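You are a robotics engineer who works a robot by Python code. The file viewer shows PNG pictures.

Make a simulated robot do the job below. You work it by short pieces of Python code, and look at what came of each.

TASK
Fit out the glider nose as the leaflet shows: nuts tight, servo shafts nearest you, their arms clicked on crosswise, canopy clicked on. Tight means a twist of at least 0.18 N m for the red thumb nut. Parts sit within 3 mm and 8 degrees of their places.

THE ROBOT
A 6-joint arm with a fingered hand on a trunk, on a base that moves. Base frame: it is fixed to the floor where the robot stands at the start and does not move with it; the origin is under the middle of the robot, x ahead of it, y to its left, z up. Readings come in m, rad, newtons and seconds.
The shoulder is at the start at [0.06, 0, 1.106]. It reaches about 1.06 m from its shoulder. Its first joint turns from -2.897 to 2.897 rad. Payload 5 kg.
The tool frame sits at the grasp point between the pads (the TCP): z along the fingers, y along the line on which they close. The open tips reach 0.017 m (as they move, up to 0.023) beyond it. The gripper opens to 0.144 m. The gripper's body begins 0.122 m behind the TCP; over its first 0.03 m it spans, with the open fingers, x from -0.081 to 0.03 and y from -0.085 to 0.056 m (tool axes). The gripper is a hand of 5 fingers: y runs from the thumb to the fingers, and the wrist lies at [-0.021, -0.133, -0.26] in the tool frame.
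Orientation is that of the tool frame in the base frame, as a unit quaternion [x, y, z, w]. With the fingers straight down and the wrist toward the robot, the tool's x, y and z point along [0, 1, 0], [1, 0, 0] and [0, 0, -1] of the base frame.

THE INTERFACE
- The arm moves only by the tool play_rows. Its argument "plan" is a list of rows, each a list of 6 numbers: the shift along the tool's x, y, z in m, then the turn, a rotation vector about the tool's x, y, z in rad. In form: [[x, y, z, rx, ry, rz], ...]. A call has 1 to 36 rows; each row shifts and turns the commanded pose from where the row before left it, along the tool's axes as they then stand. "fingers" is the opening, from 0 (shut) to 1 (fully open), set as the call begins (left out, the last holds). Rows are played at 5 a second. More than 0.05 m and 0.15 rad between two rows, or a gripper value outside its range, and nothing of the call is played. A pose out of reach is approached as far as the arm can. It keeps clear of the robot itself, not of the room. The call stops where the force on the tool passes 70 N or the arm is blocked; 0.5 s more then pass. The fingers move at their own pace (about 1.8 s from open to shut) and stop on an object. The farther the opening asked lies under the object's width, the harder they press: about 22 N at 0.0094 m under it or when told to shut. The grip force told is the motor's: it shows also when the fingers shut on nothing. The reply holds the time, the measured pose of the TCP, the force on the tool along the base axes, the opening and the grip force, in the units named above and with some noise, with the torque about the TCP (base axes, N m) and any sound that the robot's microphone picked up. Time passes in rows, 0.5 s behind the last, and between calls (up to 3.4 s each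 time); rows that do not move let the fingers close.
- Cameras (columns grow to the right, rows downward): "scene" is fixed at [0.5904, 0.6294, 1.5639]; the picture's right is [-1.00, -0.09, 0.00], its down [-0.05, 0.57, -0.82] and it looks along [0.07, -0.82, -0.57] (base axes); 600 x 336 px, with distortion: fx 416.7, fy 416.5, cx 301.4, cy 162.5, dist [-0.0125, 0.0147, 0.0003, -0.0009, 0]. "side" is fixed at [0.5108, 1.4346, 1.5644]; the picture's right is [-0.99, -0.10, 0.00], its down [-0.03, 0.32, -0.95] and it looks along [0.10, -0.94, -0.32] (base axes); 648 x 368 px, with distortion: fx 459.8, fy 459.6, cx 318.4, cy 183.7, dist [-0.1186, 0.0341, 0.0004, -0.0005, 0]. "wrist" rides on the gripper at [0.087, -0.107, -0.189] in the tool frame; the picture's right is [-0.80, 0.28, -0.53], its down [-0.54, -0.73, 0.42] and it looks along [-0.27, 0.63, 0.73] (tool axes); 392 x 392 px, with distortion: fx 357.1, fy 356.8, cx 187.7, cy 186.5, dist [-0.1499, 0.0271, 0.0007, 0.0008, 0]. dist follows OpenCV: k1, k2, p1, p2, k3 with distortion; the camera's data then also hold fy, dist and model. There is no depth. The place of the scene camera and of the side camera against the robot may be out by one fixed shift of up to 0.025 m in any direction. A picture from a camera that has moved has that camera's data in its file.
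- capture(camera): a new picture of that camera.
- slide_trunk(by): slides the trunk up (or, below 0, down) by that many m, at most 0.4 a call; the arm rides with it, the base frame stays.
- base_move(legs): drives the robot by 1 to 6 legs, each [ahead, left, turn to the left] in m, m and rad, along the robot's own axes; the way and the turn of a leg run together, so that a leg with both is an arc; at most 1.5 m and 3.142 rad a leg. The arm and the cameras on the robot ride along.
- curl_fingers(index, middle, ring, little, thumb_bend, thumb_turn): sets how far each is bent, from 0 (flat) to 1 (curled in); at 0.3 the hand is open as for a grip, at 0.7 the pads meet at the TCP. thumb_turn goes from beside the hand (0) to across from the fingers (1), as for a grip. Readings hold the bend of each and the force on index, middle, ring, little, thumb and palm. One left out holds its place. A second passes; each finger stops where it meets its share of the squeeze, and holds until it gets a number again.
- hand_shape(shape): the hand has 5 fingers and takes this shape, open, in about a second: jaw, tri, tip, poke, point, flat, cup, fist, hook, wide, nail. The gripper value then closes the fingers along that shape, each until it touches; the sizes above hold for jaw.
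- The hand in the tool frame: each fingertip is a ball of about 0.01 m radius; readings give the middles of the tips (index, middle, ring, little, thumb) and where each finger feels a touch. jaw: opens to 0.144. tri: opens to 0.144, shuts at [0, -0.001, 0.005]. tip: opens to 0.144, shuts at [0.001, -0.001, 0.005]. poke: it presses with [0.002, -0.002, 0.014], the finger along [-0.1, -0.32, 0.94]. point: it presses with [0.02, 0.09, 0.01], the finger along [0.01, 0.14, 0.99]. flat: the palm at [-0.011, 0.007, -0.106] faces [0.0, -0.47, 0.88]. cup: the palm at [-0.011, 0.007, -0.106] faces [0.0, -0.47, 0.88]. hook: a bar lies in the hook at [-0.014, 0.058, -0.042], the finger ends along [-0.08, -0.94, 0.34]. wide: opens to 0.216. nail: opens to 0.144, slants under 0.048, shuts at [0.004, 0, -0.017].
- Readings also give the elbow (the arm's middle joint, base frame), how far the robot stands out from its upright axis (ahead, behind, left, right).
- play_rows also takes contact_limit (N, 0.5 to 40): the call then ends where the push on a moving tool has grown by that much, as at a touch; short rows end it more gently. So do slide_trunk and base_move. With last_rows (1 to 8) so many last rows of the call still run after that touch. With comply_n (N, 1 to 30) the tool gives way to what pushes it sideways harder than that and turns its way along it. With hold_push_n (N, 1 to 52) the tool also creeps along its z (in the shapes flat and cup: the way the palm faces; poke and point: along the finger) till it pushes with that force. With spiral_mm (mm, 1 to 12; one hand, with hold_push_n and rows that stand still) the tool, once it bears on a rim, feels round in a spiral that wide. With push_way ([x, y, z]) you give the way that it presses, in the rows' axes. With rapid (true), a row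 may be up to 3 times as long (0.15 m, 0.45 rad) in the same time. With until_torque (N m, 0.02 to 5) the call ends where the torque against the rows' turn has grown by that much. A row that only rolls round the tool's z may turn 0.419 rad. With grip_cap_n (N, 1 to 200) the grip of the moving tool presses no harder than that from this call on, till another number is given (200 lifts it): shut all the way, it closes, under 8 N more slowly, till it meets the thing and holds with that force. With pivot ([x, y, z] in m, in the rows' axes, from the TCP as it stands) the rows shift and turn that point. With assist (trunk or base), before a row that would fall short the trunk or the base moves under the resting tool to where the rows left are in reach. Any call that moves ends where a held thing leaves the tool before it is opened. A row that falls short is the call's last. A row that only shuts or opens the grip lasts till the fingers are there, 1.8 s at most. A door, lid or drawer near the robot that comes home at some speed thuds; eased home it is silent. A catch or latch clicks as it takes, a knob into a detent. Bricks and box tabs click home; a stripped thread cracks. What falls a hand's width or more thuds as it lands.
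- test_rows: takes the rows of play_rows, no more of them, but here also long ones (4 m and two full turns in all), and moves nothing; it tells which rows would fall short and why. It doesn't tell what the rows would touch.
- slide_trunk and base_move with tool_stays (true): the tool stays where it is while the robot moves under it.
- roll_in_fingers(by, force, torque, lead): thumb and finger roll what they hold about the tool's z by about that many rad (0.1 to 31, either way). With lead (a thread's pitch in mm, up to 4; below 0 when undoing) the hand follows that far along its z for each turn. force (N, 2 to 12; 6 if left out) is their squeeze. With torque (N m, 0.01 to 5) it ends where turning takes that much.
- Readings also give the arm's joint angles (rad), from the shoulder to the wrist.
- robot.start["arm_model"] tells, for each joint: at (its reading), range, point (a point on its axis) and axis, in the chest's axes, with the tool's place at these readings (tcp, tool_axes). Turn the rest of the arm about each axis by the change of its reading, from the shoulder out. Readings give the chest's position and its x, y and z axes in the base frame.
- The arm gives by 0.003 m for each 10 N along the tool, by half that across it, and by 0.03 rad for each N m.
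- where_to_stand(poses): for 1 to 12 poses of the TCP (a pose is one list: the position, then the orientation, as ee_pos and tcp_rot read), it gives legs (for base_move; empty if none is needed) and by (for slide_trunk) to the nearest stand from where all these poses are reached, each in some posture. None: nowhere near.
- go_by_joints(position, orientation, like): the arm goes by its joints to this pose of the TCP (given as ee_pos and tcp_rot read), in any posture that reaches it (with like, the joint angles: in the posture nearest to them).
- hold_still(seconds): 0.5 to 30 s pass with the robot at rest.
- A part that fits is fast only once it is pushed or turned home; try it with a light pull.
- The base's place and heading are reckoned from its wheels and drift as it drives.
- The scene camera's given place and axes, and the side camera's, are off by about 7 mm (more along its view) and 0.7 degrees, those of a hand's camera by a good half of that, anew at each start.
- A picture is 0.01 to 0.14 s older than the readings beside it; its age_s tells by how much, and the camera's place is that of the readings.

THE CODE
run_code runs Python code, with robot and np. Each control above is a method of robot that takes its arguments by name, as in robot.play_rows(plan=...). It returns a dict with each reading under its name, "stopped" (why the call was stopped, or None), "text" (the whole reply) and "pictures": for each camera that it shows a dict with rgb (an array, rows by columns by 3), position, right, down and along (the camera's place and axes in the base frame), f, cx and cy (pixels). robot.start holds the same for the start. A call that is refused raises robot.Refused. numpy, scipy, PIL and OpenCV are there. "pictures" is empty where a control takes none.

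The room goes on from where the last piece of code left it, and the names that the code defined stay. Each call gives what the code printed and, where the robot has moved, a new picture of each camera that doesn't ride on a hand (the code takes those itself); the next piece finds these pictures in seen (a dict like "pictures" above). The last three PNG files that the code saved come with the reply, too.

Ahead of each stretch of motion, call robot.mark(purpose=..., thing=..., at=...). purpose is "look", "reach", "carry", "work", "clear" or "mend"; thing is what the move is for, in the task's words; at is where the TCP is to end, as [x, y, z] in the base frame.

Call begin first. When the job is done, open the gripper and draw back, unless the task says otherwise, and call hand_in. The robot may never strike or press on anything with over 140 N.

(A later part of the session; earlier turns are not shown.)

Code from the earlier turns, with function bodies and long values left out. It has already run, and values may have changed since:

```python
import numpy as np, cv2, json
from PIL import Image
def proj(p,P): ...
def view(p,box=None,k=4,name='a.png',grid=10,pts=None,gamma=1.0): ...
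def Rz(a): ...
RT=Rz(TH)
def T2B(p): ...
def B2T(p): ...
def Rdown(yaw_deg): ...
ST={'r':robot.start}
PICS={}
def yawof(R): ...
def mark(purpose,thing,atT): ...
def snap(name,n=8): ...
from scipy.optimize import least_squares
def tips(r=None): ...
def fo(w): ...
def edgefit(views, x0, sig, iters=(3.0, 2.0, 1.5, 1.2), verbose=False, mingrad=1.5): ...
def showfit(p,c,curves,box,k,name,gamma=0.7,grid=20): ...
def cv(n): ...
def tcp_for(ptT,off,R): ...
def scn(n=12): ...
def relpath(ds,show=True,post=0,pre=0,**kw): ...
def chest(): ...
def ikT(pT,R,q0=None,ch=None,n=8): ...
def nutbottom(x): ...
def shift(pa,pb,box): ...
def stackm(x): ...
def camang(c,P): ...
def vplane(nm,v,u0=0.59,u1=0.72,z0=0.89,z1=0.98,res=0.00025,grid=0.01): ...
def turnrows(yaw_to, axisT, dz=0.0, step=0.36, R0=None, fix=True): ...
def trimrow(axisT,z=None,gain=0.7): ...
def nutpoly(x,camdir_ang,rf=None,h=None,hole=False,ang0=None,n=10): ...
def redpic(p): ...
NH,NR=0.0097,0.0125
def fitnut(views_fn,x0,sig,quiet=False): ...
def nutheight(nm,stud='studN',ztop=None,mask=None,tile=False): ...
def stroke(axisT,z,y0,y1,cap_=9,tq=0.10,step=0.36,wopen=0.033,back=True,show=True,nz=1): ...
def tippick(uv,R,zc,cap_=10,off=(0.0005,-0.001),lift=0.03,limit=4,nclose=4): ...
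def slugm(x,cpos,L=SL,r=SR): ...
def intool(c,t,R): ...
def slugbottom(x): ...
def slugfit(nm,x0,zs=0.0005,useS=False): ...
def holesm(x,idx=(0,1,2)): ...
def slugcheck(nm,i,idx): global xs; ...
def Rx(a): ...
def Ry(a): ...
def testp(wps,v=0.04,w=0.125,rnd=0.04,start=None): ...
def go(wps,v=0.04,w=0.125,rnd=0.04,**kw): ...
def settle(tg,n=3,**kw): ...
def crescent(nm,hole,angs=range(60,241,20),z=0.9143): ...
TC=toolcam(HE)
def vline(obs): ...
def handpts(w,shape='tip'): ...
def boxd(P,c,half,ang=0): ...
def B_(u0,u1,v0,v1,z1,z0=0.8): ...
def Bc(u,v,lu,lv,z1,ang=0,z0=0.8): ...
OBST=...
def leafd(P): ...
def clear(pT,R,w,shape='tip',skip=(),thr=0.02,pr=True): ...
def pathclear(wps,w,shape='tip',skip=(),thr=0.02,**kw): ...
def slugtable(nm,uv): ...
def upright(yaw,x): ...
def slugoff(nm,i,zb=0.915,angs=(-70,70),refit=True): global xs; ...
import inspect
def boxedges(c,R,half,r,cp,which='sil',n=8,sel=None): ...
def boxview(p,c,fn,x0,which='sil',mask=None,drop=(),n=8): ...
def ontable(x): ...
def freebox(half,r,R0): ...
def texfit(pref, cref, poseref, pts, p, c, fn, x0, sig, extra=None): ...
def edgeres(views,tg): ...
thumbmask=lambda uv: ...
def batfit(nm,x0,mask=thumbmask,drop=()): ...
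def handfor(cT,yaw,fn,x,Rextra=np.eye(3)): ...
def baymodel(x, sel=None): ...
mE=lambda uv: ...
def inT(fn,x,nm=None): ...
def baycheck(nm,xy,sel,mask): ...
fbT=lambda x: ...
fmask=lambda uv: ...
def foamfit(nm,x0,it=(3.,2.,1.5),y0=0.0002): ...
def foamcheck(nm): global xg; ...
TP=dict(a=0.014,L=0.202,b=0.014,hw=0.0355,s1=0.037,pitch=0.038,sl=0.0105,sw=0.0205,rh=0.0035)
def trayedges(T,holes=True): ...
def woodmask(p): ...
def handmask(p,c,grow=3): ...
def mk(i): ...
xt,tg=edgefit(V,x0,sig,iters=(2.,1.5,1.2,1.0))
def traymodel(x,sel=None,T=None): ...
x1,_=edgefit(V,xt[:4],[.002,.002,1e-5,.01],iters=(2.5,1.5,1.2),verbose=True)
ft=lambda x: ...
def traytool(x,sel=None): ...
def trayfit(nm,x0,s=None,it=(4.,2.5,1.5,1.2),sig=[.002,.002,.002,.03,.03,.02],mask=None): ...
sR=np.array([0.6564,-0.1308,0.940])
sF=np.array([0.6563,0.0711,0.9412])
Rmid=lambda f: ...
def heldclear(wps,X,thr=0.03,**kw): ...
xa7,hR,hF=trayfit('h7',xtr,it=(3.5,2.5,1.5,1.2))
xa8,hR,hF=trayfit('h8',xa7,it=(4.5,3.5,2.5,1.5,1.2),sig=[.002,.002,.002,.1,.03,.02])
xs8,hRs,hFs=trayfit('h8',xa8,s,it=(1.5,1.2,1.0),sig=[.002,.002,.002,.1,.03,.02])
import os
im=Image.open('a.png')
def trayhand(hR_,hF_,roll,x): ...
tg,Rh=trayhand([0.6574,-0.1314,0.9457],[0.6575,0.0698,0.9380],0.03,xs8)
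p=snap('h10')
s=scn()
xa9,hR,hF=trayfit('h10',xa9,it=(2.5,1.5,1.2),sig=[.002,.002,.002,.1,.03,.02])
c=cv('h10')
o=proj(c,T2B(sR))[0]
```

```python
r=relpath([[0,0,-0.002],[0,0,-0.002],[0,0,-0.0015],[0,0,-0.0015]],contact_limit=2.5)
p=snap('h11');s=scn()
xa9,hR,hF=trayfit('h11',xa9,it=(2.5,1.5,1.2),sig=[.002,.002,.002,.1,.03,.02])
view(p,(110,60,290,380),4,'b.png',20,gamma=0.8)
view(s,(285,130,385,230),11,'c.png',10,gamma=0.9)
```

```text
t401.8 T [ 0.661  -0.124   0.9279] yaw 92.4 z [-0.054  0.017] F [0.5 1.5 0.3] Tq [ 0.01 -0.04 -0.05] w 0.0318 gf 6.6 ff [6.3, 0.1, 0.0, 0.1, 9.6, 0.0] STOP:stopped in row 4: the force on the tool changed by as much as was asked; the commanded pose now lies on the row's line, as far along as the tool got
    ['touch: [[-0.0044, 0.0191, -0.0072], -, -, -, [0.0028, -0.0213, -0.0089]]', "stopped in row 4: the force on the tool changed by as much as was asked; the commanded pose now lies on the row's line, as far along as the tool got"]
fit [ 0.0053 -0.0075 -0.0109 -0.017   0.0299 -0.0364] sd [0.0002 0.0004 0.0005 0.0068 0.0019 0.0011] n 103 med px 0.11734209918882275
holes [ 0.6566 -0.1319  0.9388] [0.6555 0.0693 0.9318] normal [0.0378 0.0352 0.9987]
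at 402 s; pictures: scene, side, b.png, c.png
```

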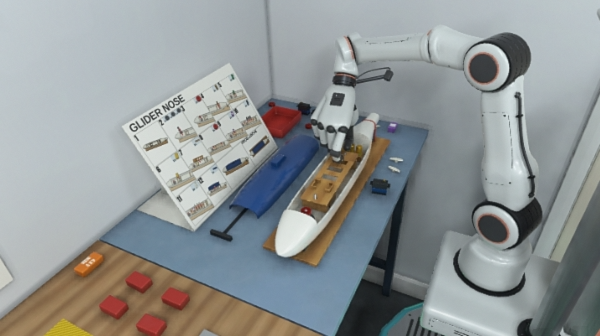

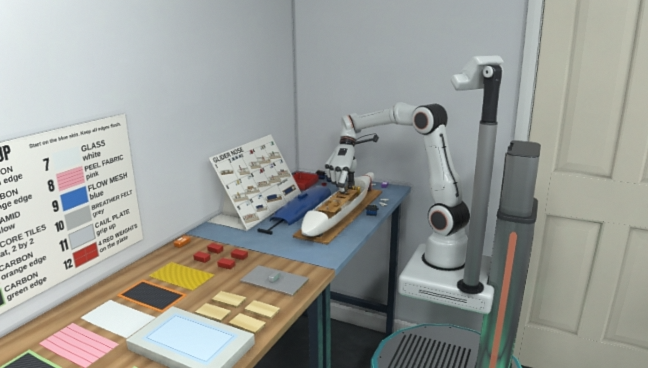

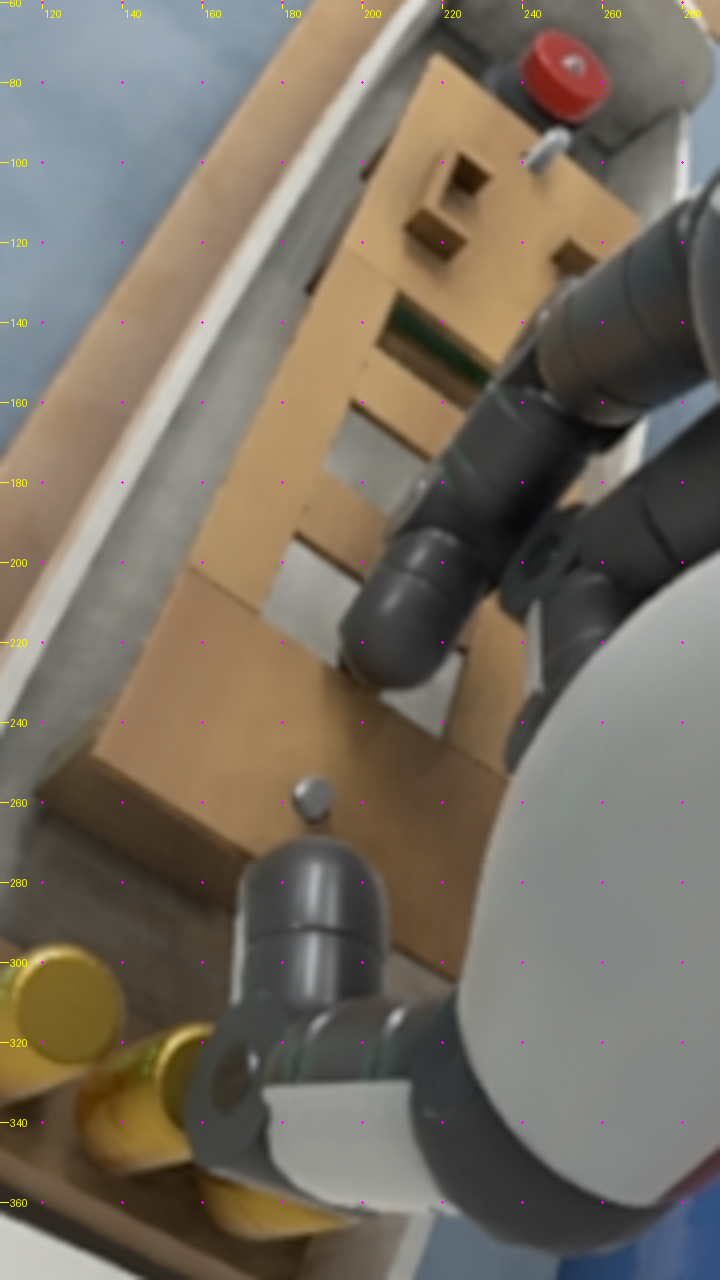

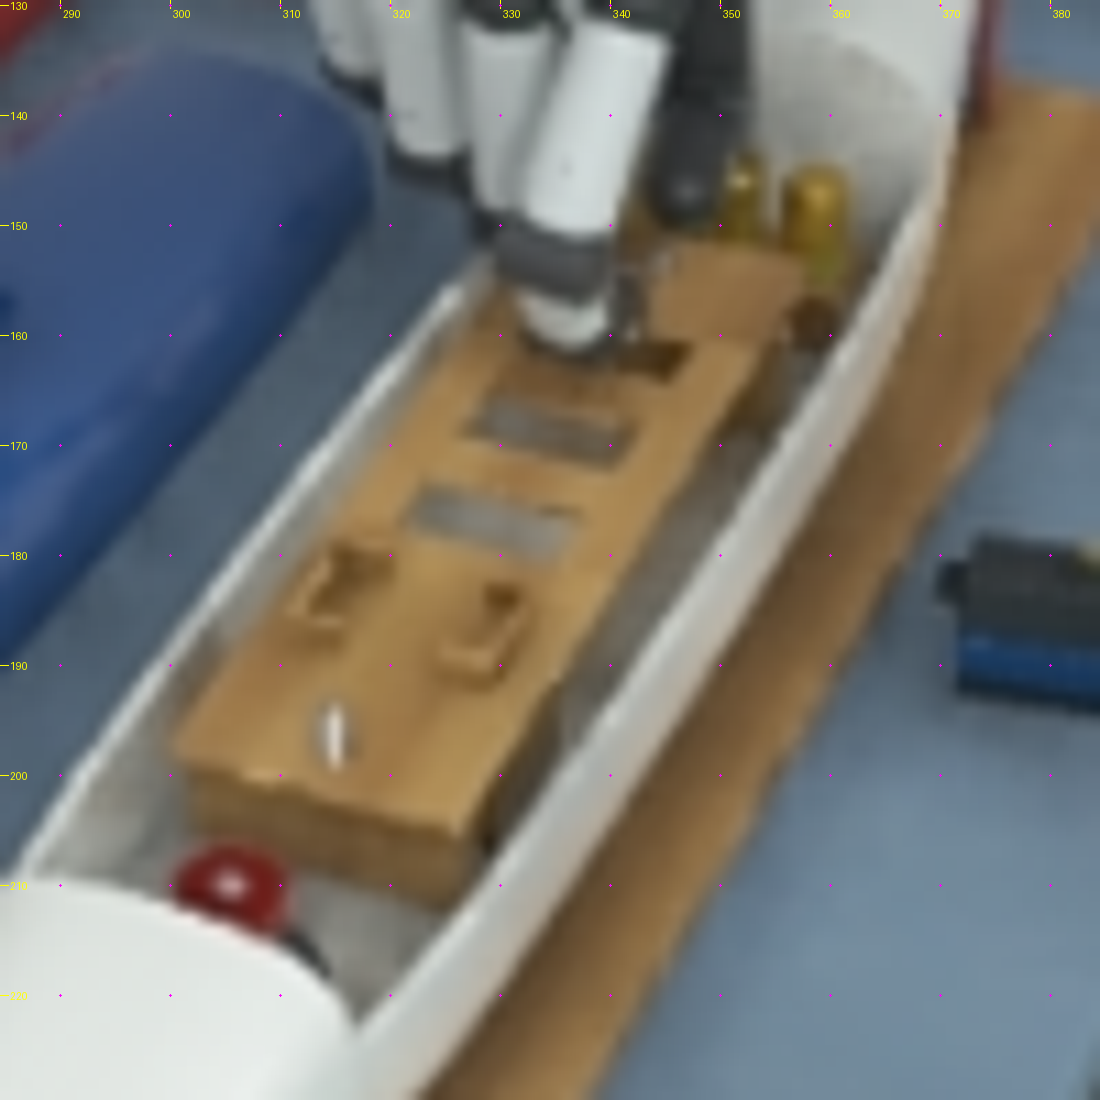

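```python
mark('clear','plywood tray',[0.662,-0.124,0.97])
r=relpath([[0,0,0],[0,0,0.0005],[0,0,0.004],[0,0,0.010],[0.001,0,0.014],[0.002,0,0.012]],fingers=fo(0.039));tips()
p=snap('h12');s=scn()
def traymodel(x):
    E=trayedges(TP,False);return [(E[k]@(Rz(x[3])@Ry(x[4])@Rx(x[5])).T+x[:3])@RT.T for k in E]
V=[(p,cv('h12'),traymodel,handmask(p,None)),(s,s,traymodel,handmask(s,None,1))]
xT,_=edgefit(V,[0.6564,-0.131,0.930,np.pi/2,0,0],[.001,.001,.002,.01,.02,.03],iters=(2.5,1.5,1.2),verbose=True)
showfit(p,cv('h12'),traymodel(xT),(90,60,290,380),4,'b.png',0.8)
view(s,(285,130,385,230),11,'c.png',10,gamma=0.9)
```

```text
t404.1 T [ 0.6632 -0.1235  0.9678] yaw 92.3 z [-0.052  0.017] F [-0.3 -0.5  0.3] Tq [-0.04  0.03 -0.04] w 0.0382 gf 0.1 ff [0.0, 0.0, 0.0, 0.0, 0.1, 0.0] 
tips [0.0034, 0.0297, -0.0156] [0.0035, -0.0311, -0.0178] mid [-0.0121, -0.0049, -0.067]
fit [ 0.6563 -0.1308  0.9291  1.5728  0.0098 -0.0246] sd [0.0001 0.0001 0.0002 0.0009 0.0021 0.0046] n 323 med px 0.17371415002710355
at 404 s; pictures: scene, side, b.png, c.png
```

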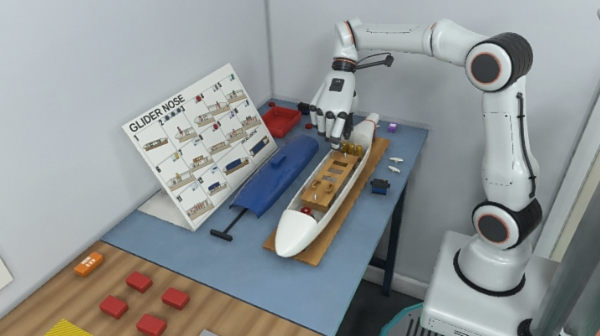

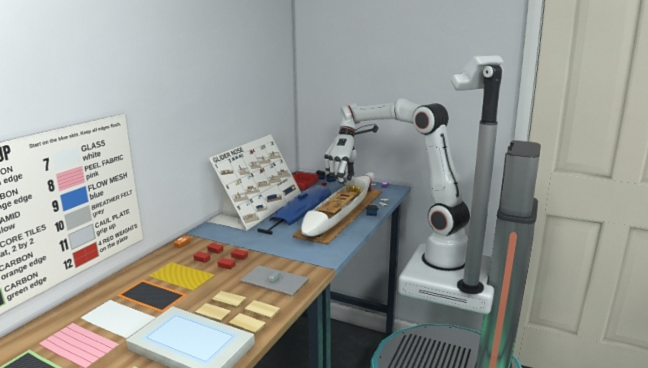

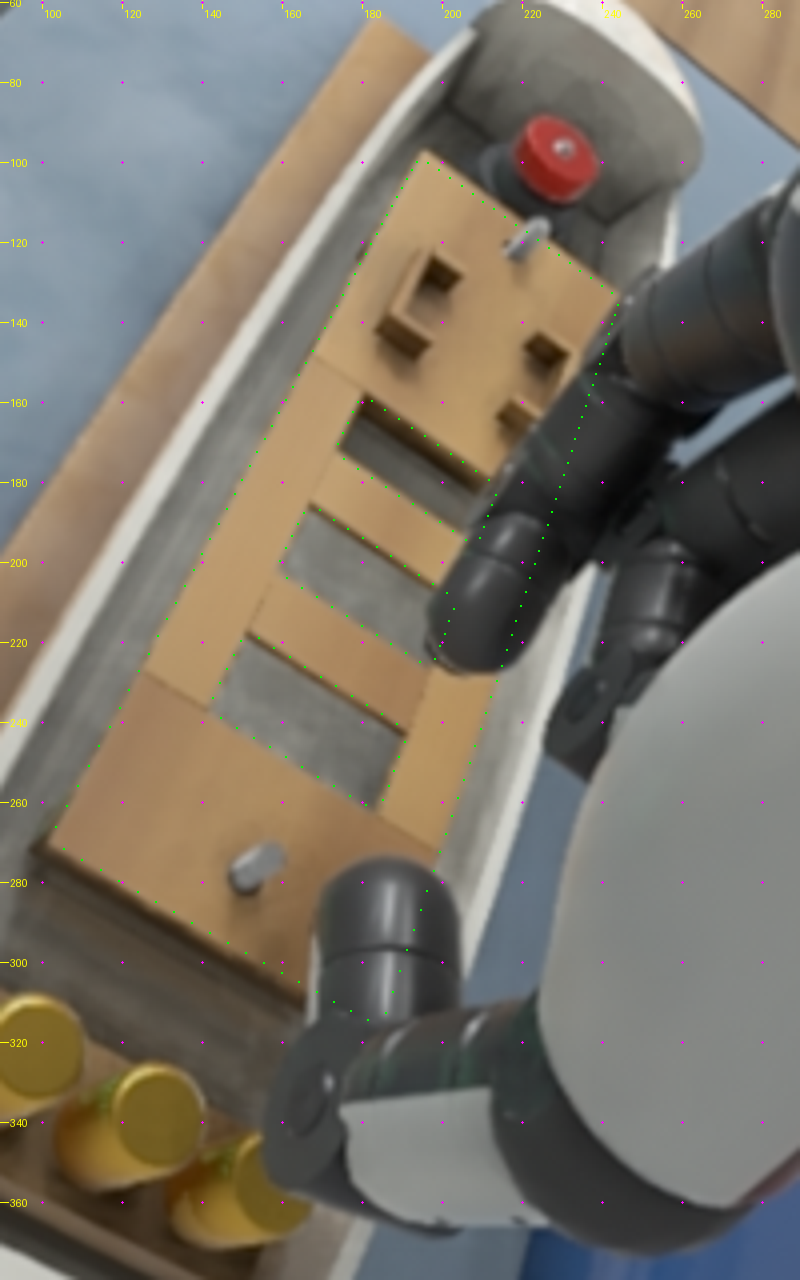

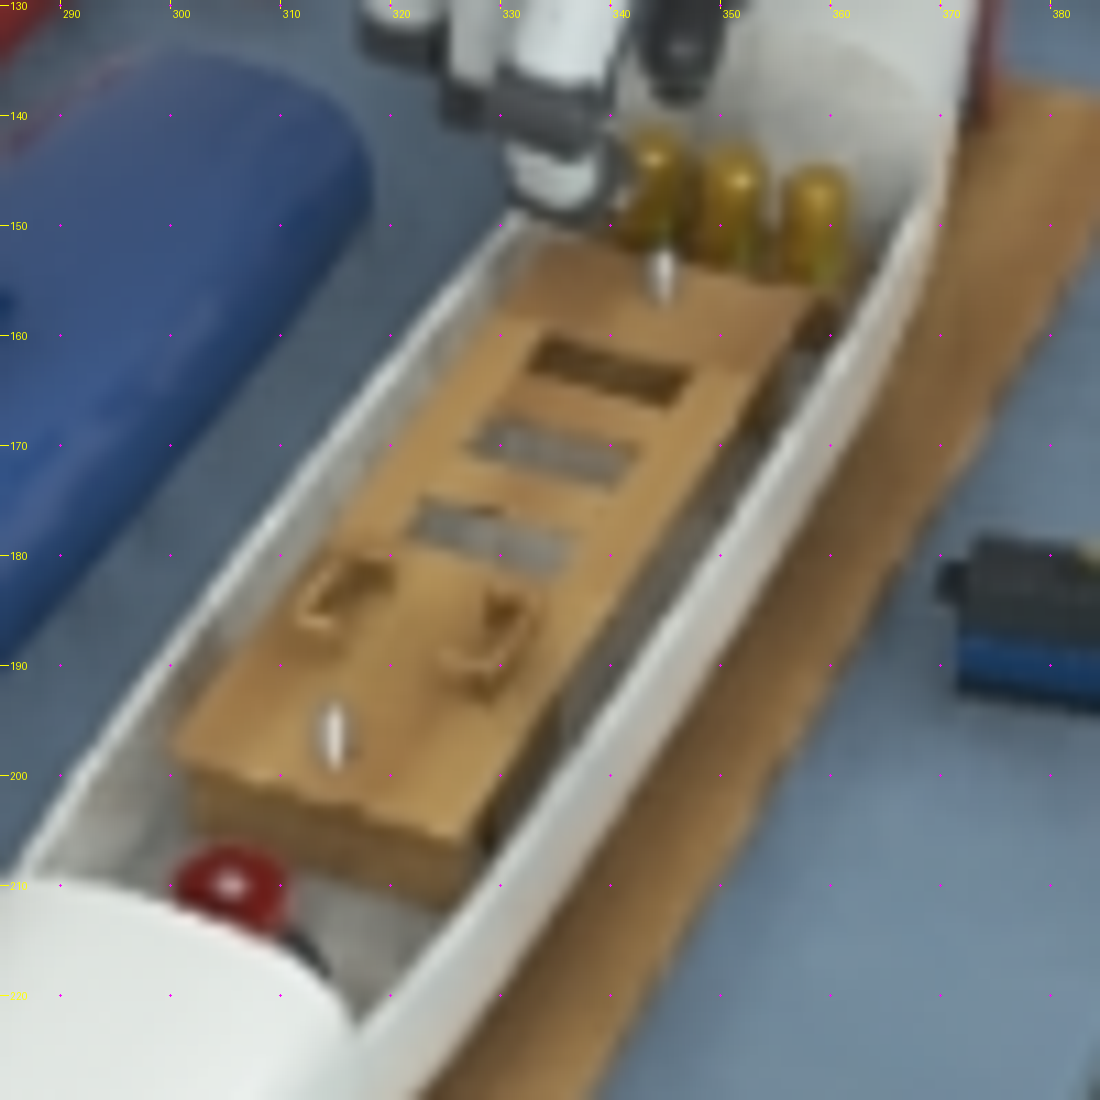

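```python
def bracket(b):
    # b: x centre, inner length (along tray), inner width (across), wall, stub, height  -> top edges in the tray frame
    xc,Lx,Ly,t,st,h=b;hx,hy=Lx/2,Ly/2;out=[];ln=lambda A,B,n:np.c_[np.linspace(A[0],B[0],n)+xc,np.linspace(A[1],B[1],n),np.full(n,h)]
    for sy in(-1,1):
        out+=[ln((-hx*.85,sy*hy),(hx*.85,sy*hy),8),ln((-hx,sy*(hy+t)),(hx,sy*(hy+t)),8)]
        for sx in(-1,1):
            out+=[ln((sx*hx,sy*(hy-.001)),(sx*hx,sy*(hy-st+.001)),5),ln((sx*(hx+t),sy*(hy+t-.001)),(sx*(hx+t),sy*(hy-st+.001)),6),ln((sx*(hx+.0003),sy*(hy-st)),(sx*(hx+t-.0003),sy*(hy-st)),2)]
    return out
b0=np.array([0.1585,0.027,0.046,0.0025,0.011,0.011])
tr0=lambda L,x=xt:(L@Rz(x[3]).T+x[:3])@RT.T
ims=[]
for nm,xx_,box in(('h1',x1,(195,85,265,155)),('b1',xt[:4]+np.array([0.0005,-0.0006,0,-0.0012]),(140,55,210,125))):
    showfit(PICS[nm],cv(nm),[tr0(L,xx_) for L in bracket(b0)],box,10,'t.png',0.8);ims.append(np.array(Image.open('t.png')))
Image.fromarray(np.hstack(ims)).save('a.png')
ims=[]
for nm,x,box in(('h7',xa7,(200,90,270,160)),('h9',xa9,(200,90,270,160))):
    c_,R_,_,_=ft(x);showfit(PICS[nm],TC,[L@R_.T+c_ for L in bracket(b0)],box,10,'t.png',0.8);ims.append(np.array(Image.open('t.png')))
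Image.fromarray(np.hstack(ims)).save('b.png')
os.remove('t.png')
```

```text
at 404 s; pictures: a.png, b.png
```

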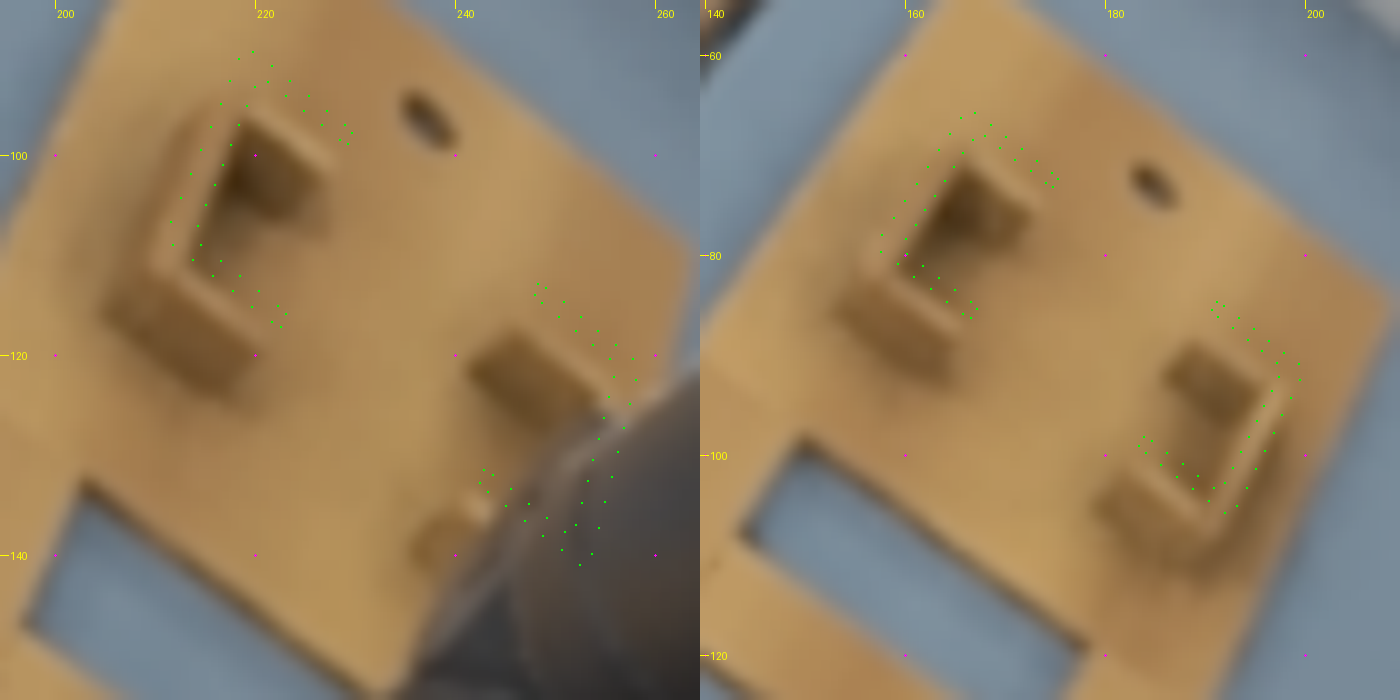

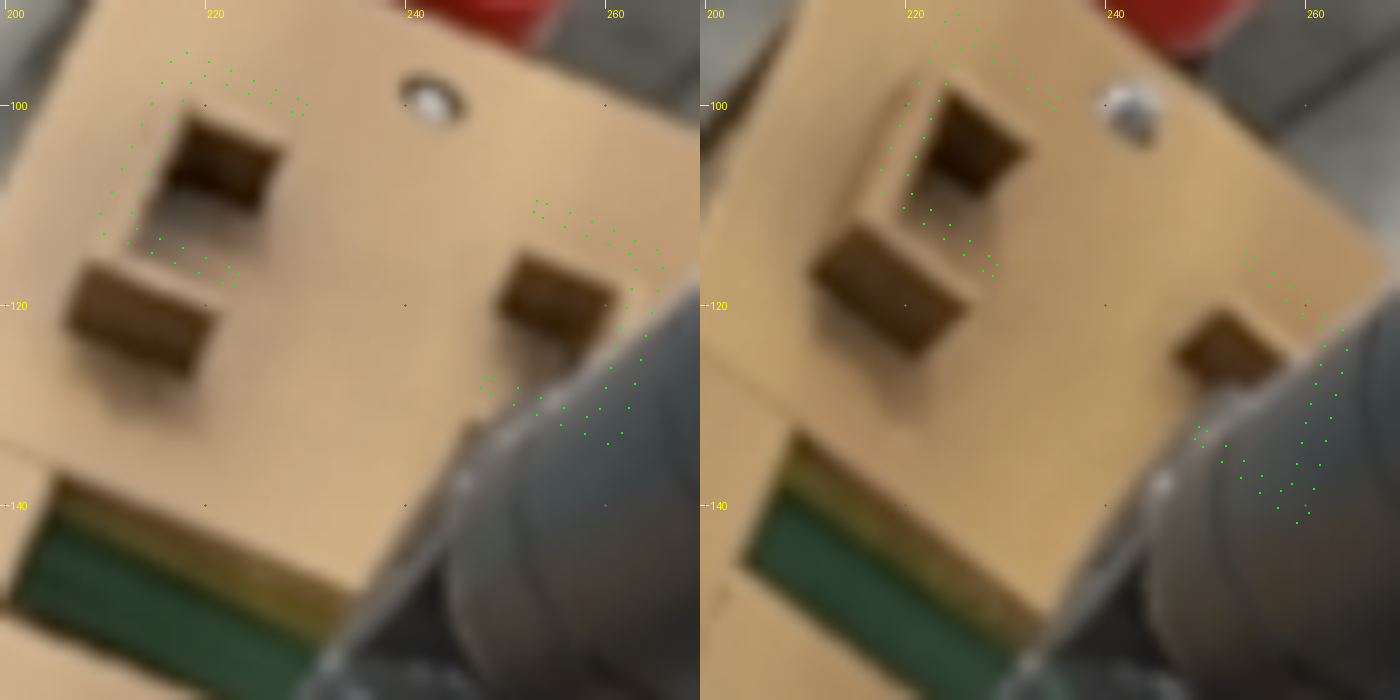

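```python
def bc(b):
    xc,Lx,Ly,t,st,h=b;hx,hy=Lx/2,Ly/2
    return np.array([[xc-hx-t,hy+t,h],[xc-hx-t,hy-st,h],[xc-hx-t,hy-st,0],[xc-hx-t,hy+t,0],[xc+hx,hy,h],[xc+hx,hy-st,h],[xc+hx,hy-st,0],[xc+hx,-hy+st,h],[xc+hx,-hy,h],[xc+hx,-hy+st,0]])
o7=np.array([(88,262),(218,315),(190,380),(62,327),(190,117),(283,153),(257,215),(523,252),(618,293),(495,313)])/10-0.5+[200,90]
o9=np.array([(858,223),(972,308),(920,360),(808,273),(948,88),(1030,150),(980,200),(1222,308),(np.nan,np.nan),(1172,357)])/10-0.5+[200-70,90]
def res(b):
    o=[]
    for x,ob_ in((xa7,o7),(trayfit9,o9)):
        c_,R_,_,_=ft(x);o.append(np.nan_to_num(proj(TC,bc(b)@R_.T+c_)-ob_).ravel())
    return np.concatenate(o)
trayfit9=np.array([0.0057,-0.007,-0.0111,-0.0167,0.0383,-0.0429])
sol=least_squares(res,b0,x_scale=0.001);BR=sol.x;print(BR,np.abs(sol.fun).max().round(2))
print('front wall to front stud',TP['L']-(BR[0]+BR[1]/2+BR[3]),'lateral',BR[2]/2-BR[4])
V=[(PICS['h12'],cv('h12'),traymodel,handmask(PICS['h12'],None)),(s,s,traymodel,handmask(s,None,1))]
xT,_=edgefit(V,[0.6564,-0.131,0.929,np.pi/2,0,0],[.001,.001,.002,.01,.001,.001],iters=(2.5,1.5,1.2),verbose=True)
trT=lambda L:(np.array(L)@Rz(xT[3]).T+xT[:3])@RT.T
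showfit(PICS['h12'],cv('h12'),[trT(L) for L in bracket(BR)],(170,100,250,180),12,'a.png',0.8)
showfit(s,s,[trT(L) for L in bracket(BR)],(300,170,345,205),24,'b.png',0.8)
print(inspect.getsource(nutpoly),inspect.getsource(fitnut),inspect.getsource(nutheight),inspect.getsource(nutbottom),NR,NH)
```

```text
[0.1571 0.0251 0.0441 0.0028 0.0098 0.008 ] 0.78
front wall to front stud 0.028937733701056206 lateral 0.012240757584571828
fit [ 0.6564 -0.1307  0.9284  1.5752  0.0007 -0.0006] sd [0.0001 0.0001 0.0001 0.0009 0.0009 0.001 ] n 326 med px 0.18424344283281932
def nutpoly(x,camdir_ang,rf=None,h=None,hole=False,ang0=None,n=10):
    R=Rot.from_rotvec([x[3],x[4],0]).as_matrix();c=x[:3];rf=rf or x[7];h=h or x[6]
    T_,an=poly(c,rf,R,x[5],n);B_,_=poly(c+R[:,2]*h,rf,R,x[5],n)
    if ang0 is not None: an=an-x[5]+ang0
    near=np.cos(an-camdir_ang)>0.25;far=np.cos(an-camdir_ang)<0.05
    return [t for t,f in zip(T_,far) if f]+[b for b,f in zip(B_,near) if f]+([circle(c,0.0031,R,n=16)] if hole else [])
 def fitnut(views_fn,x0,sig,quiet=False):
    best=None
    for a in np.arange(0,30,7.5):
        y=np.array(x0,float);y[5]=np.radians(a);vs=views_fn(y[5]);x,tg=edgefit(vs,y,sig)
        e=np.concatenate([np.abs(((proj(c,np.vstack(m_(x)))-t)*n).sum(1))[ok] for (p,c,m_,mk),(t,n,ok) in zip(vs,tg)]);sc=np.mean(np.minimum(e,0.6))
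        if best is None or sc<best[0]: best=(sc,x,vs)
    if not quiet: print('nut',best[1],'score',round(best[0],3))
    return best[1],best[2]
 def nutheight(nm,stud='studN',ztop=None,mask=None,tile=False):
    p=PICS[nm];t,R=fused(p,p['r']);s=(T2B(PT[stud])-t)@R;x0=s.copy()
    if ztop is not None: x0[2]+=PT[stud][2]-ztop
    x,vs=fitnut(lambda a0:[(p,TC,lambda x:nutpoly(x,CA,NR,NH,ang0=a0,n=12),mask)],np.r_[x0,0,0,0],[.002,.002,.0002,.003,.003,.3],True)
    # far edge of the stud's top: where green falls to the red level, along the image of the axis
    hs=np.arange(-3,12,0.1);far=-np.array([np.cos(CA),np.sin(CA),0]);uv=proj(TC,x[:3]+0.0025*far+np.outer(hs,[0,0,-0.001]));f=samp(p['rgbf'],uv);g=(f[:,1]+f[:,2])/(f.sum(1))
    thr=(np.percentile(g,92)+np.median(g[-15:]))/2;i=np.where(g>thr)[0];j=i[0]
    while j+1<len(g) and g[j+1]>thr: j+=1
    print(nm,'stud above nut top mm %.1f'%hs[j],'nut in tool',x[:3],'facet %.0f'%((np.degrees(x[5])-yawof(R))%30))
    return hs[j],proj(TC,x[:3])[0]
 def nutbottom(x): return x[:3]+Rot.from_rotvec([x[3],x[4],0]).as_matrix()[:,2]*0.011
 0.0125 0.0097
at 404 s; pictures: a.png, b.png
```

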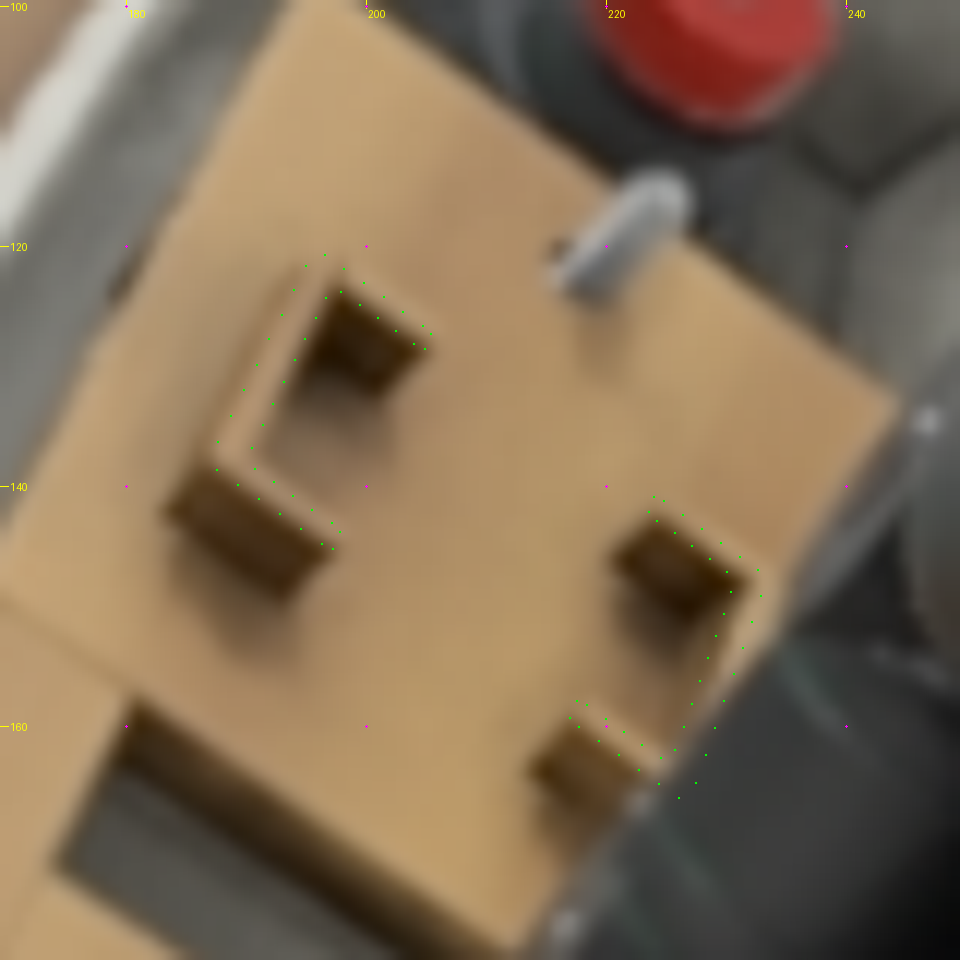

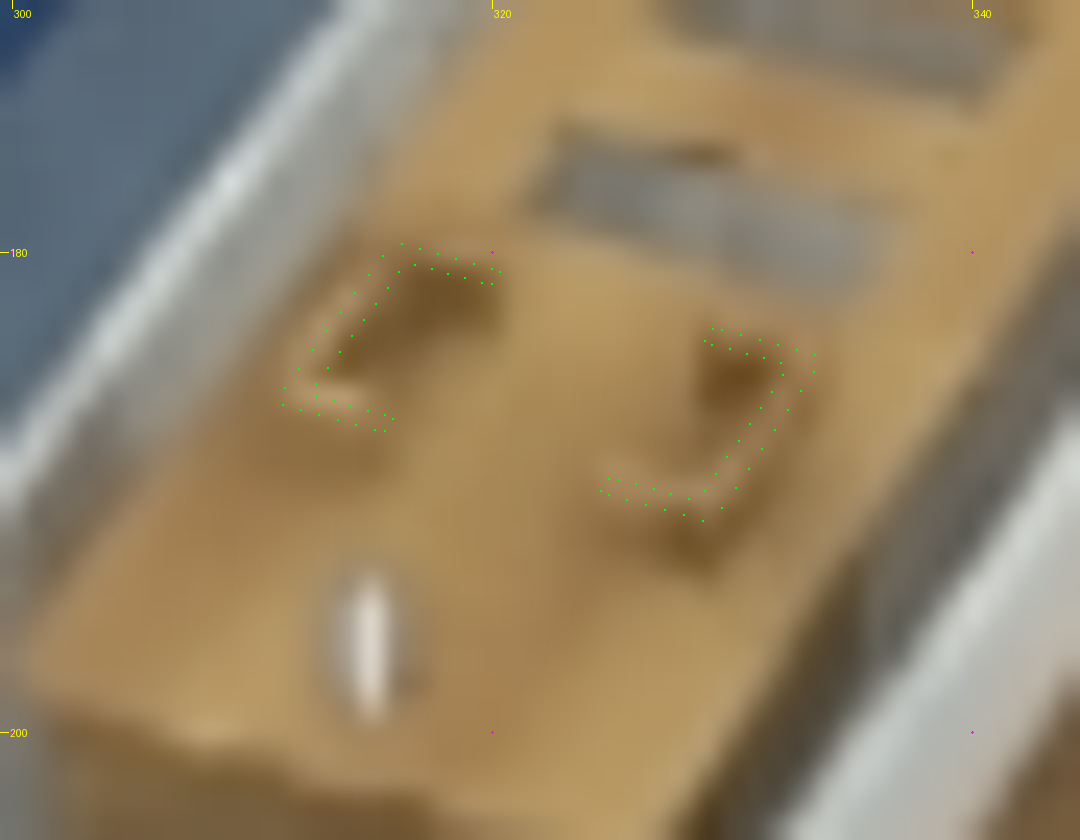

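```python
print(robot.start['arm_model'] if len(str(robot.start['arm_model']))<1500 else [ (j.get('range')) for j in robot.start['arm_model'].get('joints',[])])
OBST['brk1']=B_(0.6315,0.644,0.011,0.042,0.9365);OBST['brk2']=B_(0.6686,0.681,0.011,0.042,0.9365)
OBST['sv1']=Bc(0.545,-0.10,0.054,0.021,0.90)
for nm,st_ in(('R',sR),('F',sF)):
    q=np.array(ST['r']['joint angles']);out=[]
    for yaw in list(range(90,181,15)):
        o=ikT([st_[0],st_[1],0.944],Rdown(yaw),q);out.append((yaw,o));q=o[0] if isinstance(o,tuple) else o
    q=np.array(ST['r']['joint angles'])
    for yaw in list(range(75,-200,-15)):
        o=ikT([st_[0],st_[1],0.944],Rdown(yaw),q);out.append((yaw,o));q=o[0] if isinstance(o,tuple) else o
    for y,o in sorted(out,key=lambda a:a[0]): print(nm,y,np.round(o[0],2) if isinstance(o,tuple) else np.round(o,2),o[1:] if isinstance(o,tuple) else '')
```

```text
{'at': [-0.89029, -0.24487, 0.0, 2.10958, -0.91543, 1.09432, 0.88383], 'range': [[-2.86234, 2.86234], [-1.46608, 2.05949], [0.0, 0.0], [0.03491, 2.56563], [-2.86234, 2.86234], [-2.86234, 2.86234], [-3.00197, 3.00197]], 'point': [[0.0598, -0.0009, -0.1714], [0.0598, -0.0011, 0.0003], [0.0436, -0.0212, 0.1032], [0.0297, -0.0385, 0.3529], [0.1159, 0.068, 0.3524], [0.2839, 0.2756, 0.2718], [0.326, 0.2757, 0.2159]], 'axis': [[0.0002, 0.001, -1.0], [-0.7773, 0.6291, 0.0005], [0.0, 0.0, 0.0], [-0.7773, 0.6291, 0.0005], [0.6022, 0.7442, -0.289], [-0.234, 0.5502, -0.8016], [0.6017, 0.0013, -0.7988]], 'slides': [False, False, False, False, False, False, False], 'tcp': [0.4171, 0.2973, 0.0116], 'tool_axes': [[-0.0004, 1.0, 0.0013], [1.0, 0.0004, -0.0002], [-0.0002, 0.0014, -1.0]]}
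R -195 [ 0.16  0.34  0.    1.43 -1.08  2.7   2.1 ] (True, np.float64(0.05108246921351213))
R -180 [ 0.1   0.33  0.    1.45 -1.2   2.68  1.9 ] (True, np.float64(0.05276499125795274))
R -165 [ 0.04  0.29  0.    1.5  -1.25  2.59  1.77] (True, np.float64(0.06302298461854446))
R -150 [-0.02  0.24  0.    1.57 -1.26  2.44  1.68] (True, np.float64(0.07726707944649702))
R -135 [-0.06  0.17  0.    1.66 -1.25  2.27  1.6 ] (True, np.float64(0.09212619317037476))
R -120 [-0.1   0.09  0.    1.76 -1.23  2.09  1.52] (True, np.float64(0.10571868471849838))
R -105 [-0.13 -0.01  0.    1.86 -1.2   1.9   1.44] (True, np.float64(0.11702472259371696))
R -90 [-0.14 -0.1   0.    1.96 -1.17  1.71  1.33] (True, np.float64(0.12545598169420294))
R -75 [-0.12 -0.2   0.    2.06 -1.11  1.5   1.2 ] (True, np.float64(0.13077484732893693))
R -60 [-0.08 -0.29  0.    2.14 -1.02  1.28  1.03] (True, np.float64(0.11980670341770973))
R -45 [-0.01 -0.37  0.    2.2  -0.86  1.06  0.77] (True, np.float64(0.09721131771125865))
R -30 [ 0.1  -0.42  0.    2.24 -0.6   0.88  0.39] (True, np.float64(0.07806451754252797))
R -15 [ 0.21 -0.43  0.    2.24 -0.25  0.79 -0.13] (True, np.float64(0.06890591657982931))
R 0 [ 0.33 -0.39  0.    2.22  0.08  0.84 -0.71] (True, np.float64(0.07496583900551718))
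R 15 [ 0.41 -0.33  0.    2.17  0.27  0.99 -1.2 ] (True, np.float64(0.09218413842154619))
R 30 [ 0.47 -0.24  0.    2.09  0.32  1.18 -1.59] (True, np.float64(0.11293916124714452))
R 45 [ 0.49 -0.14  0.    2.    0.29  1.38 -1.91] (True, np.float64(0.1293891777632574))
R 60 [ 0.49 -0.04  0.    1.9   0.2   1.58 -2.19] (True, np.float64(0.12943407073840238))
R 75 [ 0.47  0.05  0.    1.8   0.08  1.78 -2.46] (True, np.float64(0.12434799955428098))
R 90 [ 0.44  0.14  0.    1.7  -0.07  1.97 -2.72] (True, np.float64(0.11599898365446953))
R 105 [ 0.39  0.21  0.    1.6  -0.25  2.16 -3.  ] (True, np.float64(0.1043656506775426))
R 120 [ 0.34  0.27  0.    1.52 -0.45  2.34 -3.  ] (False, 0)
R 135 [ 0.27  0.31  0.    1.46 -0.66  2.5  -3.  ] (False, 0)
R 150 [ 0.19  0.33  0.    1.43 -0.88  2.64 -3.  ] (False, 0)
R 165 [ 0.1   0.32  0.    1.44 -1.06  2.71 -3.  ] (False, 0)
R 180 [ 0.02  0.29  0.    1.49 -1.16  2.7  -3.  ] (False, 0)
F -195 [-0.2   0.35  0.    1.41 -0.74  2.55  2.6 ] (True, np.float64(0.06670324715113372))
F -180 [-0.26  0.38  0.    1.38 -0.97  2.68  2.28] (True, np.float64(0.052290567969714014))
F -165 [-0.32  0.37  0.    1.38 -1.15  2.74  2.02] (True, np.float64(0.04556971308859763))
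F -150 [-0.38  0.35  0.    1.41 -1.25  2.7   1.83] (True, np.float64(0.050062465555001684))
F -135 [-0.44  0.31  0.    1.47 -1.27  2.58  1.72] (True, np.float64(0.06254003926489313))
F -120 [-0.49  0.25  0.    1.55 -1.27  2.42  1.64] (True, np.float64(0.07791672130332368))
F -105 [-0.53  0.18  0.    1.64 -1.25  2.24  1.57] (True, np.float64(0.09308897157525395))
F -90 [-0.57  0.1   0.    1.75 -1.23  2.05  1.5 ] (True, np.float64(0.10653160133202919))
F -75 [-0.59  0.    0.    1.85 -1.2   1.86  1.41] (True, np.float64(0.11742326229143782))
F -60 [-0.6  -0.1   0.    1.96 -1.16  1.65  1.3 ] (True, np.float64(0.12531180973212958))
F -45 [-0.57 -0.19  0.    2.05 -1.09  1.44  1.17] (True, np.float64(0.13005454461170152))
F -30 [-0.53 -0.28  0.    2.13 -0.99  1.22  0.98] (True, np.float64(0.11586046611528458))
F -15 [-0.45 -0.35  0.    2.19 -0.81  1.01  0.7 ] (True, np.float64(0.09349931225649455))
F 0 [-0.34 -0.39  0.    2.22 -0.53  0.84  0.29] (True, np.float64(0.0757628188099059))
F 15 [-0.23 -0.39  0.    2.21 -0.17  0.78 -0.26] (True, np.float64(0.06970107511859902))
F 30 [-0.12 -0.35  0.    2.18  0.13  0.85 -0.82] (True, np.float64(0.07885225333789352))
F 45 [-0.05 -0.28  0.    2.13  0.29  1.02 -1.29] (True, np.float64(0.09757942176272325))
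F 60 [ 0.   -0.19  0.    2.05  0.32  1.21 -1.66] (True, np.float64(0.11871868806605557))
F 75 [ 0.02 -0.09  0.    1.95  0.27  1.42 -1.97] (True, np.float64(0.1303235773625993))
F 90 [ 0.02  0.    0.    1.85  0.18  1.62 -2.24] (True, np.float64(0.12747722998970204))
F 105 [-0.    0.1   0.    1.74  0.05  1.82 -2.51] (True, np.float64(0.12129141315111026))
F 120 [-0.04  0.18  0.    1.64 -0.11  2.02 -2.78] (True, np.float64(0.11189081766434798))
F 135 [-0.09  0.26  0.    1.55 -0.29  2.21 -3.  ] (False, 0)
F 150 [-0.14  0.31  0.    1.47 -0.5   2.39 -3.  ] (False, 0)
F 165 [-0.22  0.35  0.    1.41 -0.73  2.56 -3.  ] (False, 0)
F 180 [-0.3   0.36  0.    1.39 -0.95  2.69 -3.  ] (False, 0)
at 404 s; pictures: none, as the robot has not moved
```

```python
n3=np.array([1.0687,-0.4341,0.873]);n1=np.array([0.8689,-0.3395,0.873])
q0=np.array(ST['r']['joint angles']);qa,ok,_=ikT([0.8,-0.3,1.0],Rdown(20),q0);print(qa,ok)
res_=[]
for yaw in range(-60,76,10):
    for lean in(0,-0.2,-0.35,-0.5,-0.65,-0.8):
        for tx in(0,0.06):
            R=Rdown(yaw)@Rx(tx)@Ry(lean);t=tcp_for(n3,[0,-0.0012,0.005],R)
            cl=clear(t,R,0.036,'tip',skip=('table',),pr=False)
            if cl[0][0]<0: continue
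            q,ok,sv=ikT(t,R,qa)
            res_.append((cl[0][0],yaw,lean,tx,ok,round(float(sv),3),cl[:3],q.round(2)))
for o in sorted(res_,key=lambda a:(-a[4],-a[0]))[:25]: print(o)
print(B2T(Rdown(0)@Rx(0.06)[:,2]))
```

```text
[ 0.6048  0.2812  0.      1.3749  0.1899  1.3491 -1.4872] True
(3, 50, -0.8, 0, True, 0.054, [(3, 'wallR', 'wrist'), (4, 'wallB', 'curl'), (17, 'redbox', 'idx3')], array([ 0.54,  0.94,  0.  ,  0.8 ,  0.64,  0.85, -2.38]))
(0, 50, -0.8, 0.06, True, 0.053, [(0, 'wallB', 'curl'), (12, 'wallR', 'wrist'), (16, 'redbox', 'idx3')], array([ 0.52,  0.95,  0.  ,  0.77,  0.53,  0.85, -2.31]))
[-0.06   -0.     -0.9982]
at 404 s; pictures: none, as the robot has not moved
```

```python
res_=[]
c0_,C0_=chest()
qa,ok,_=ikT([0.8,-0.3,1.0],Rdown(-60),ikT([0.7,-0.2,1.0],Rdown(10),q0)[0]);print(qa,ok)
for yaw in range(-130,-19,10):
    for lean in(-0.3,0,0.2,0.3,0.4,0.5,0.6,0.7):
        for tx in(-0.06,0,0.06):
            R=Rdown(yaw)@Rx(tx)@Ry(lean);t=tcp_for(n3,[0,-0.0012,0.005],R)
            cl=clear(t,R,0.036,'tip',skip=('table',),pr=False)
            if cl[0][0]<0: continue
            need=None
            for du in(0,0.02,0.04,0.06,0.08,0.1,0.13,0.16):
                q,ok,sv=ikT(t,R,qa,(c0_+T2B([du,0,0.05]),C0_))
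                if ok: need=du;break
            res_.append((cl[0][0],yaw,lean,tx,need,round(float(sv),3),cl[:3],q.round(2)))
for o in sorted(res_,key=lambda a:(-a[0]))[:30]: print(o)
view(PICS['n0'],None,3,'a.png',20,gamma=0.8)
s=scn();view(s,(250,80,340,140),13,'b.png',10,gamma=0.8)
```

```text
[ 0.2842  0.1497  0.      1.5431 -0.8382  1.1878  0.6146] True
(13, -100, 0.5, 0.06, 0, 0.023, [(13, 'redbox', 'th2'), (13, 'wallB', 'cam'), (14, 'sv3', 'curl')], array([ 0.32,  1.18,  0.  ,  0.43, -0.95,  1.25,  1.43]))
(10, -100, 0.5, 0, 0, 0.029, [(10, 'wallB', 'cam'), (12, 'redbox', 'th2'), (14, 'sv3', 'curl')], array([ 0.3 ,  1.15,  0.  ,  0.49, -1.02,  1.22,  1.49]))
(9, -90, 0.4, 0, 0, 0.007, [(9, 'wallB', 'cam'), (10, 'redbox', 'th2'), (19, 'wallR', 'idx2')], array([ 0.33,  1.25,  0.  ,  0.27, -0.91,  1.29,  1.13]))
(9, -90, 0.4, 0.06, 0.02, 0.037, [(9, 'wallB', 'cam'), (12, 'redbox', 'th2'), (16, 'wallR', 'idx3')], array([ 0.36,  1.08,  0.  ,  0.57, -0.83,  1.16,  1.21]))
(8, -100, 0.5, -0.06, 0, 0.034, [(8, 'wallB', 'cam'), (12, 'redbox', 'th2'), (14, 'sv3', 'curl')], array([ 0.29,  1.14,  0.  ,  0.54, -1.1 ,  1.2 ,  1.55]))
(8, -100, 0.6, -0.06, 0, 0.056, [(8, 'redbox', 'th2'), (9, 'sv3', 'curlT'), (27, 'wallB', 'th1')], array([ 0.29,  1.01,  0.  ,  0.8 , -1.15,  1.  ,  1.82]))
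(8, -100, 0.6, 0, 0, 0.055, [(8, 'sv3', 'palm'), (9, 'redbox', 'th2'), (24, 'wallR', 'idx2')], array([ 0.31,  1.01,  0.  ,  0.78, -1.06,  0.99,  1.76]))
(8, -90, 0.4, -0.06, 0, 0.026, [(8, 'redbox', 'th2'), (9, 'wallB', 'cam'), (21, 'sv3', 'curl')], array([ 0.32,  1.16,  0.  ,  0.46, -0.98,  1.18,  1.26]))
(8, -90, 0.5, 0.06, 0, 0.043, [(8, 'redbox', 'th2'), (14, 'sv3', 'curlT'), (16, 'wallR', 'idx3')], array([ 0.36,  1.06,  0.  ,  0.64, -0.8 ,  1.01,  1.35]))
(7, -100, 0.6, 0.06, 0, 0.053, [(7, 'sv3', 'palm'), (9, 'redbox', 'th2'), (22, 'wallR', 'idx2')], array([ 0.32,  1.02,  0.  ,  0.75, -0.97,  1.  ,  1.71]))
(7, -80, 0.3, 0, 0.02, 0.029, [(7, 'wallB', 'cam'), (7, 'wallR', 'curlP'), (8, 'redbox', 'th2')], array([ 0.37,  1.12,  0.  ,  0.49, -0.81,  1.17,  0.97]))
(6, -90, 0.5, 0, 0, 0.049, [(6, 'redbox', 'th2'), (14, 'sv3', 'curlT'), (19, 'wallR', 'idx2')], array([ 0.34,  1.03,  0.  ,  0.71, -0.89,  0.97,  1.43]))
(6, -80, 0.3, -0.06, 0.02, 0.041, [(6, 'redbox', 'th2'), (10, 'wallB', 'cam'), (11, 'wallR', 'curlP')], array([ 0.35,  1.06,  0.  ,  0.62, -0.88,  1.08,  1.08]))
(5, -80, 0.4, 0, 0, 0.036, [(5, 'redbox', 'th2'), (5, 'wallR', 'curlP'), (26, 'sv3', 'curlT')], array([ 0.37,  1.1 ,  0.  ,  0.56, -0.75,  1.03,  1.07]))
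(4, -90, 0.5, -0.06, 0, 0.053, [(4, 'redbox', 'th2'), (14, 'sv3', 'curlT'), (22, 'wallR', 'idx2')], array([ 0.33,  1.01,  0.  ,  0.76, -0.99,  0.94,  1.52]))
(4, -90, 0.6, 0.06, 0, 0.059, [(4, 'redbox', 'th2'), (7, 'sv3', 'curlT'), (17, 'wallR', 'idx3')], array([ 0.37,  0.96,  0.  ,  0.86, -0.81,  0.8 ,  1.56]))
(3, -80, 0.4, -0.06, 0, 0.045, [(3, 'redbox', 'th2'), (10, 'wallR', 'curlP'), (25, 'sv3', 'curlT')], array([ 0.36,  1.05,  0.  ,  0.67, -0.83,  0.94,  1.18]))
(3, -80, 0.5, 0, 0, 0.055, [(3, 'redbox', 'th2'), (4, 'wallR', 'curlP'), (18, 'sv3', 'curlT')], array([ 0.39,  0.98,  0.  ,  0.8 , -0.71,  0.79,  1.25]))
(2, -90, 0.6, 0, 0, 0.06, [(2, 'redbox', 'th2'), (7, 'sv3', 'curlT'), (19, 'wallR', 'idx2')], array([ 0.35,  0.94,  0.  ,  0.9 , -0.92,  0.77,  1.66]))
(2, -80, 0.3, 0.06, 0.04, 0.041, [(2, 'wallR', 'curlP'), (5, 'wallB', 'cam'), (10, 'redbox', 'th1')], array([ 0.39,  1.03,  0.  ,  0.63, -0.74,  1.13,  0.95]))
(1, -90, 0.6, -0.06, 0, 0.06, [(1, 'redbox', 'th2'), (7, 'sv3', 'curlT'), (22, 'wallR', 'idx2')], array([ 0.34,  0.93,  0.  ,  0.94, -1.04,  0.76,  1.75]))
(1, -80, 0.4, 0.06, 0, 0.019, [(1, 'wallR', 'curlP'), (8, 'redbox', 'th1'), (26, 'wallB', 'idx1')], array([ 0.39,  1.18,  0.  ,  0.38, -0.69,  1.15,  0.95]))
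(1, -70, 0.2, -0.06, 0.02, 0.028, [(1, 'wallR', 'curlP'), (5, 'redbox', 'th2'), (12, 'wallB', 'cam')], array([ 0.37,  1.12,  0.  ,  0.48, -0.79,  1.13,  0.77]))
(0, -80, 0.5, -0.06, 0, 0.057, [(0, 'redbox', 'th2'), (8, 'wallR', 'curlP'), (17, 'sv3', 'curlT')], array([ 0.37,  0.95,  0.  ,  0.87, -0.82,  0.74,  1.37]))
(0, -80, 0.5, 0.06, 0, 0.05, [(0, 'wallR', 'curlP'), (5, 'redbox', 'th2'), (19, 'sv3', 'curlT')], array([ 0.4 ,  1.02,  0.  ,  0.72, -0.62,  0.86,  1.15]))
(0, -80, 0.6, 0, 0, 0.057, [(0, 'redbox', 'th2'), (3, 'wallR', 'curlP'), (8, 'sv3', 'curlT')], array([ 0.41,  0.91,  0.  ,  0.96, -0.7 ,  0.6 ,  1.42]))
(0, -80, 0.6, 0.06, 0, 0.06, [(0, 'wallR', 'curlP'), (3, 'redbox', 'th2'), (9, 'sv3', 'curlT')], array([ 0.42,  0.93,  0.  ,  0.9 , -0.57,  0.65,  1.29]))
(0, -80, 0.7, 0.06, 0, 0.051, [(0, 'wallR', 'curlP'), (1, 'redbox', 'th2'), (1, 'sv3', 'curlT')], array([ 0.44,  0.88,  0.  ,  1.03, -0.56,  0.47,  1.44]))
at 404 s; pictures: a.png, b.png
```

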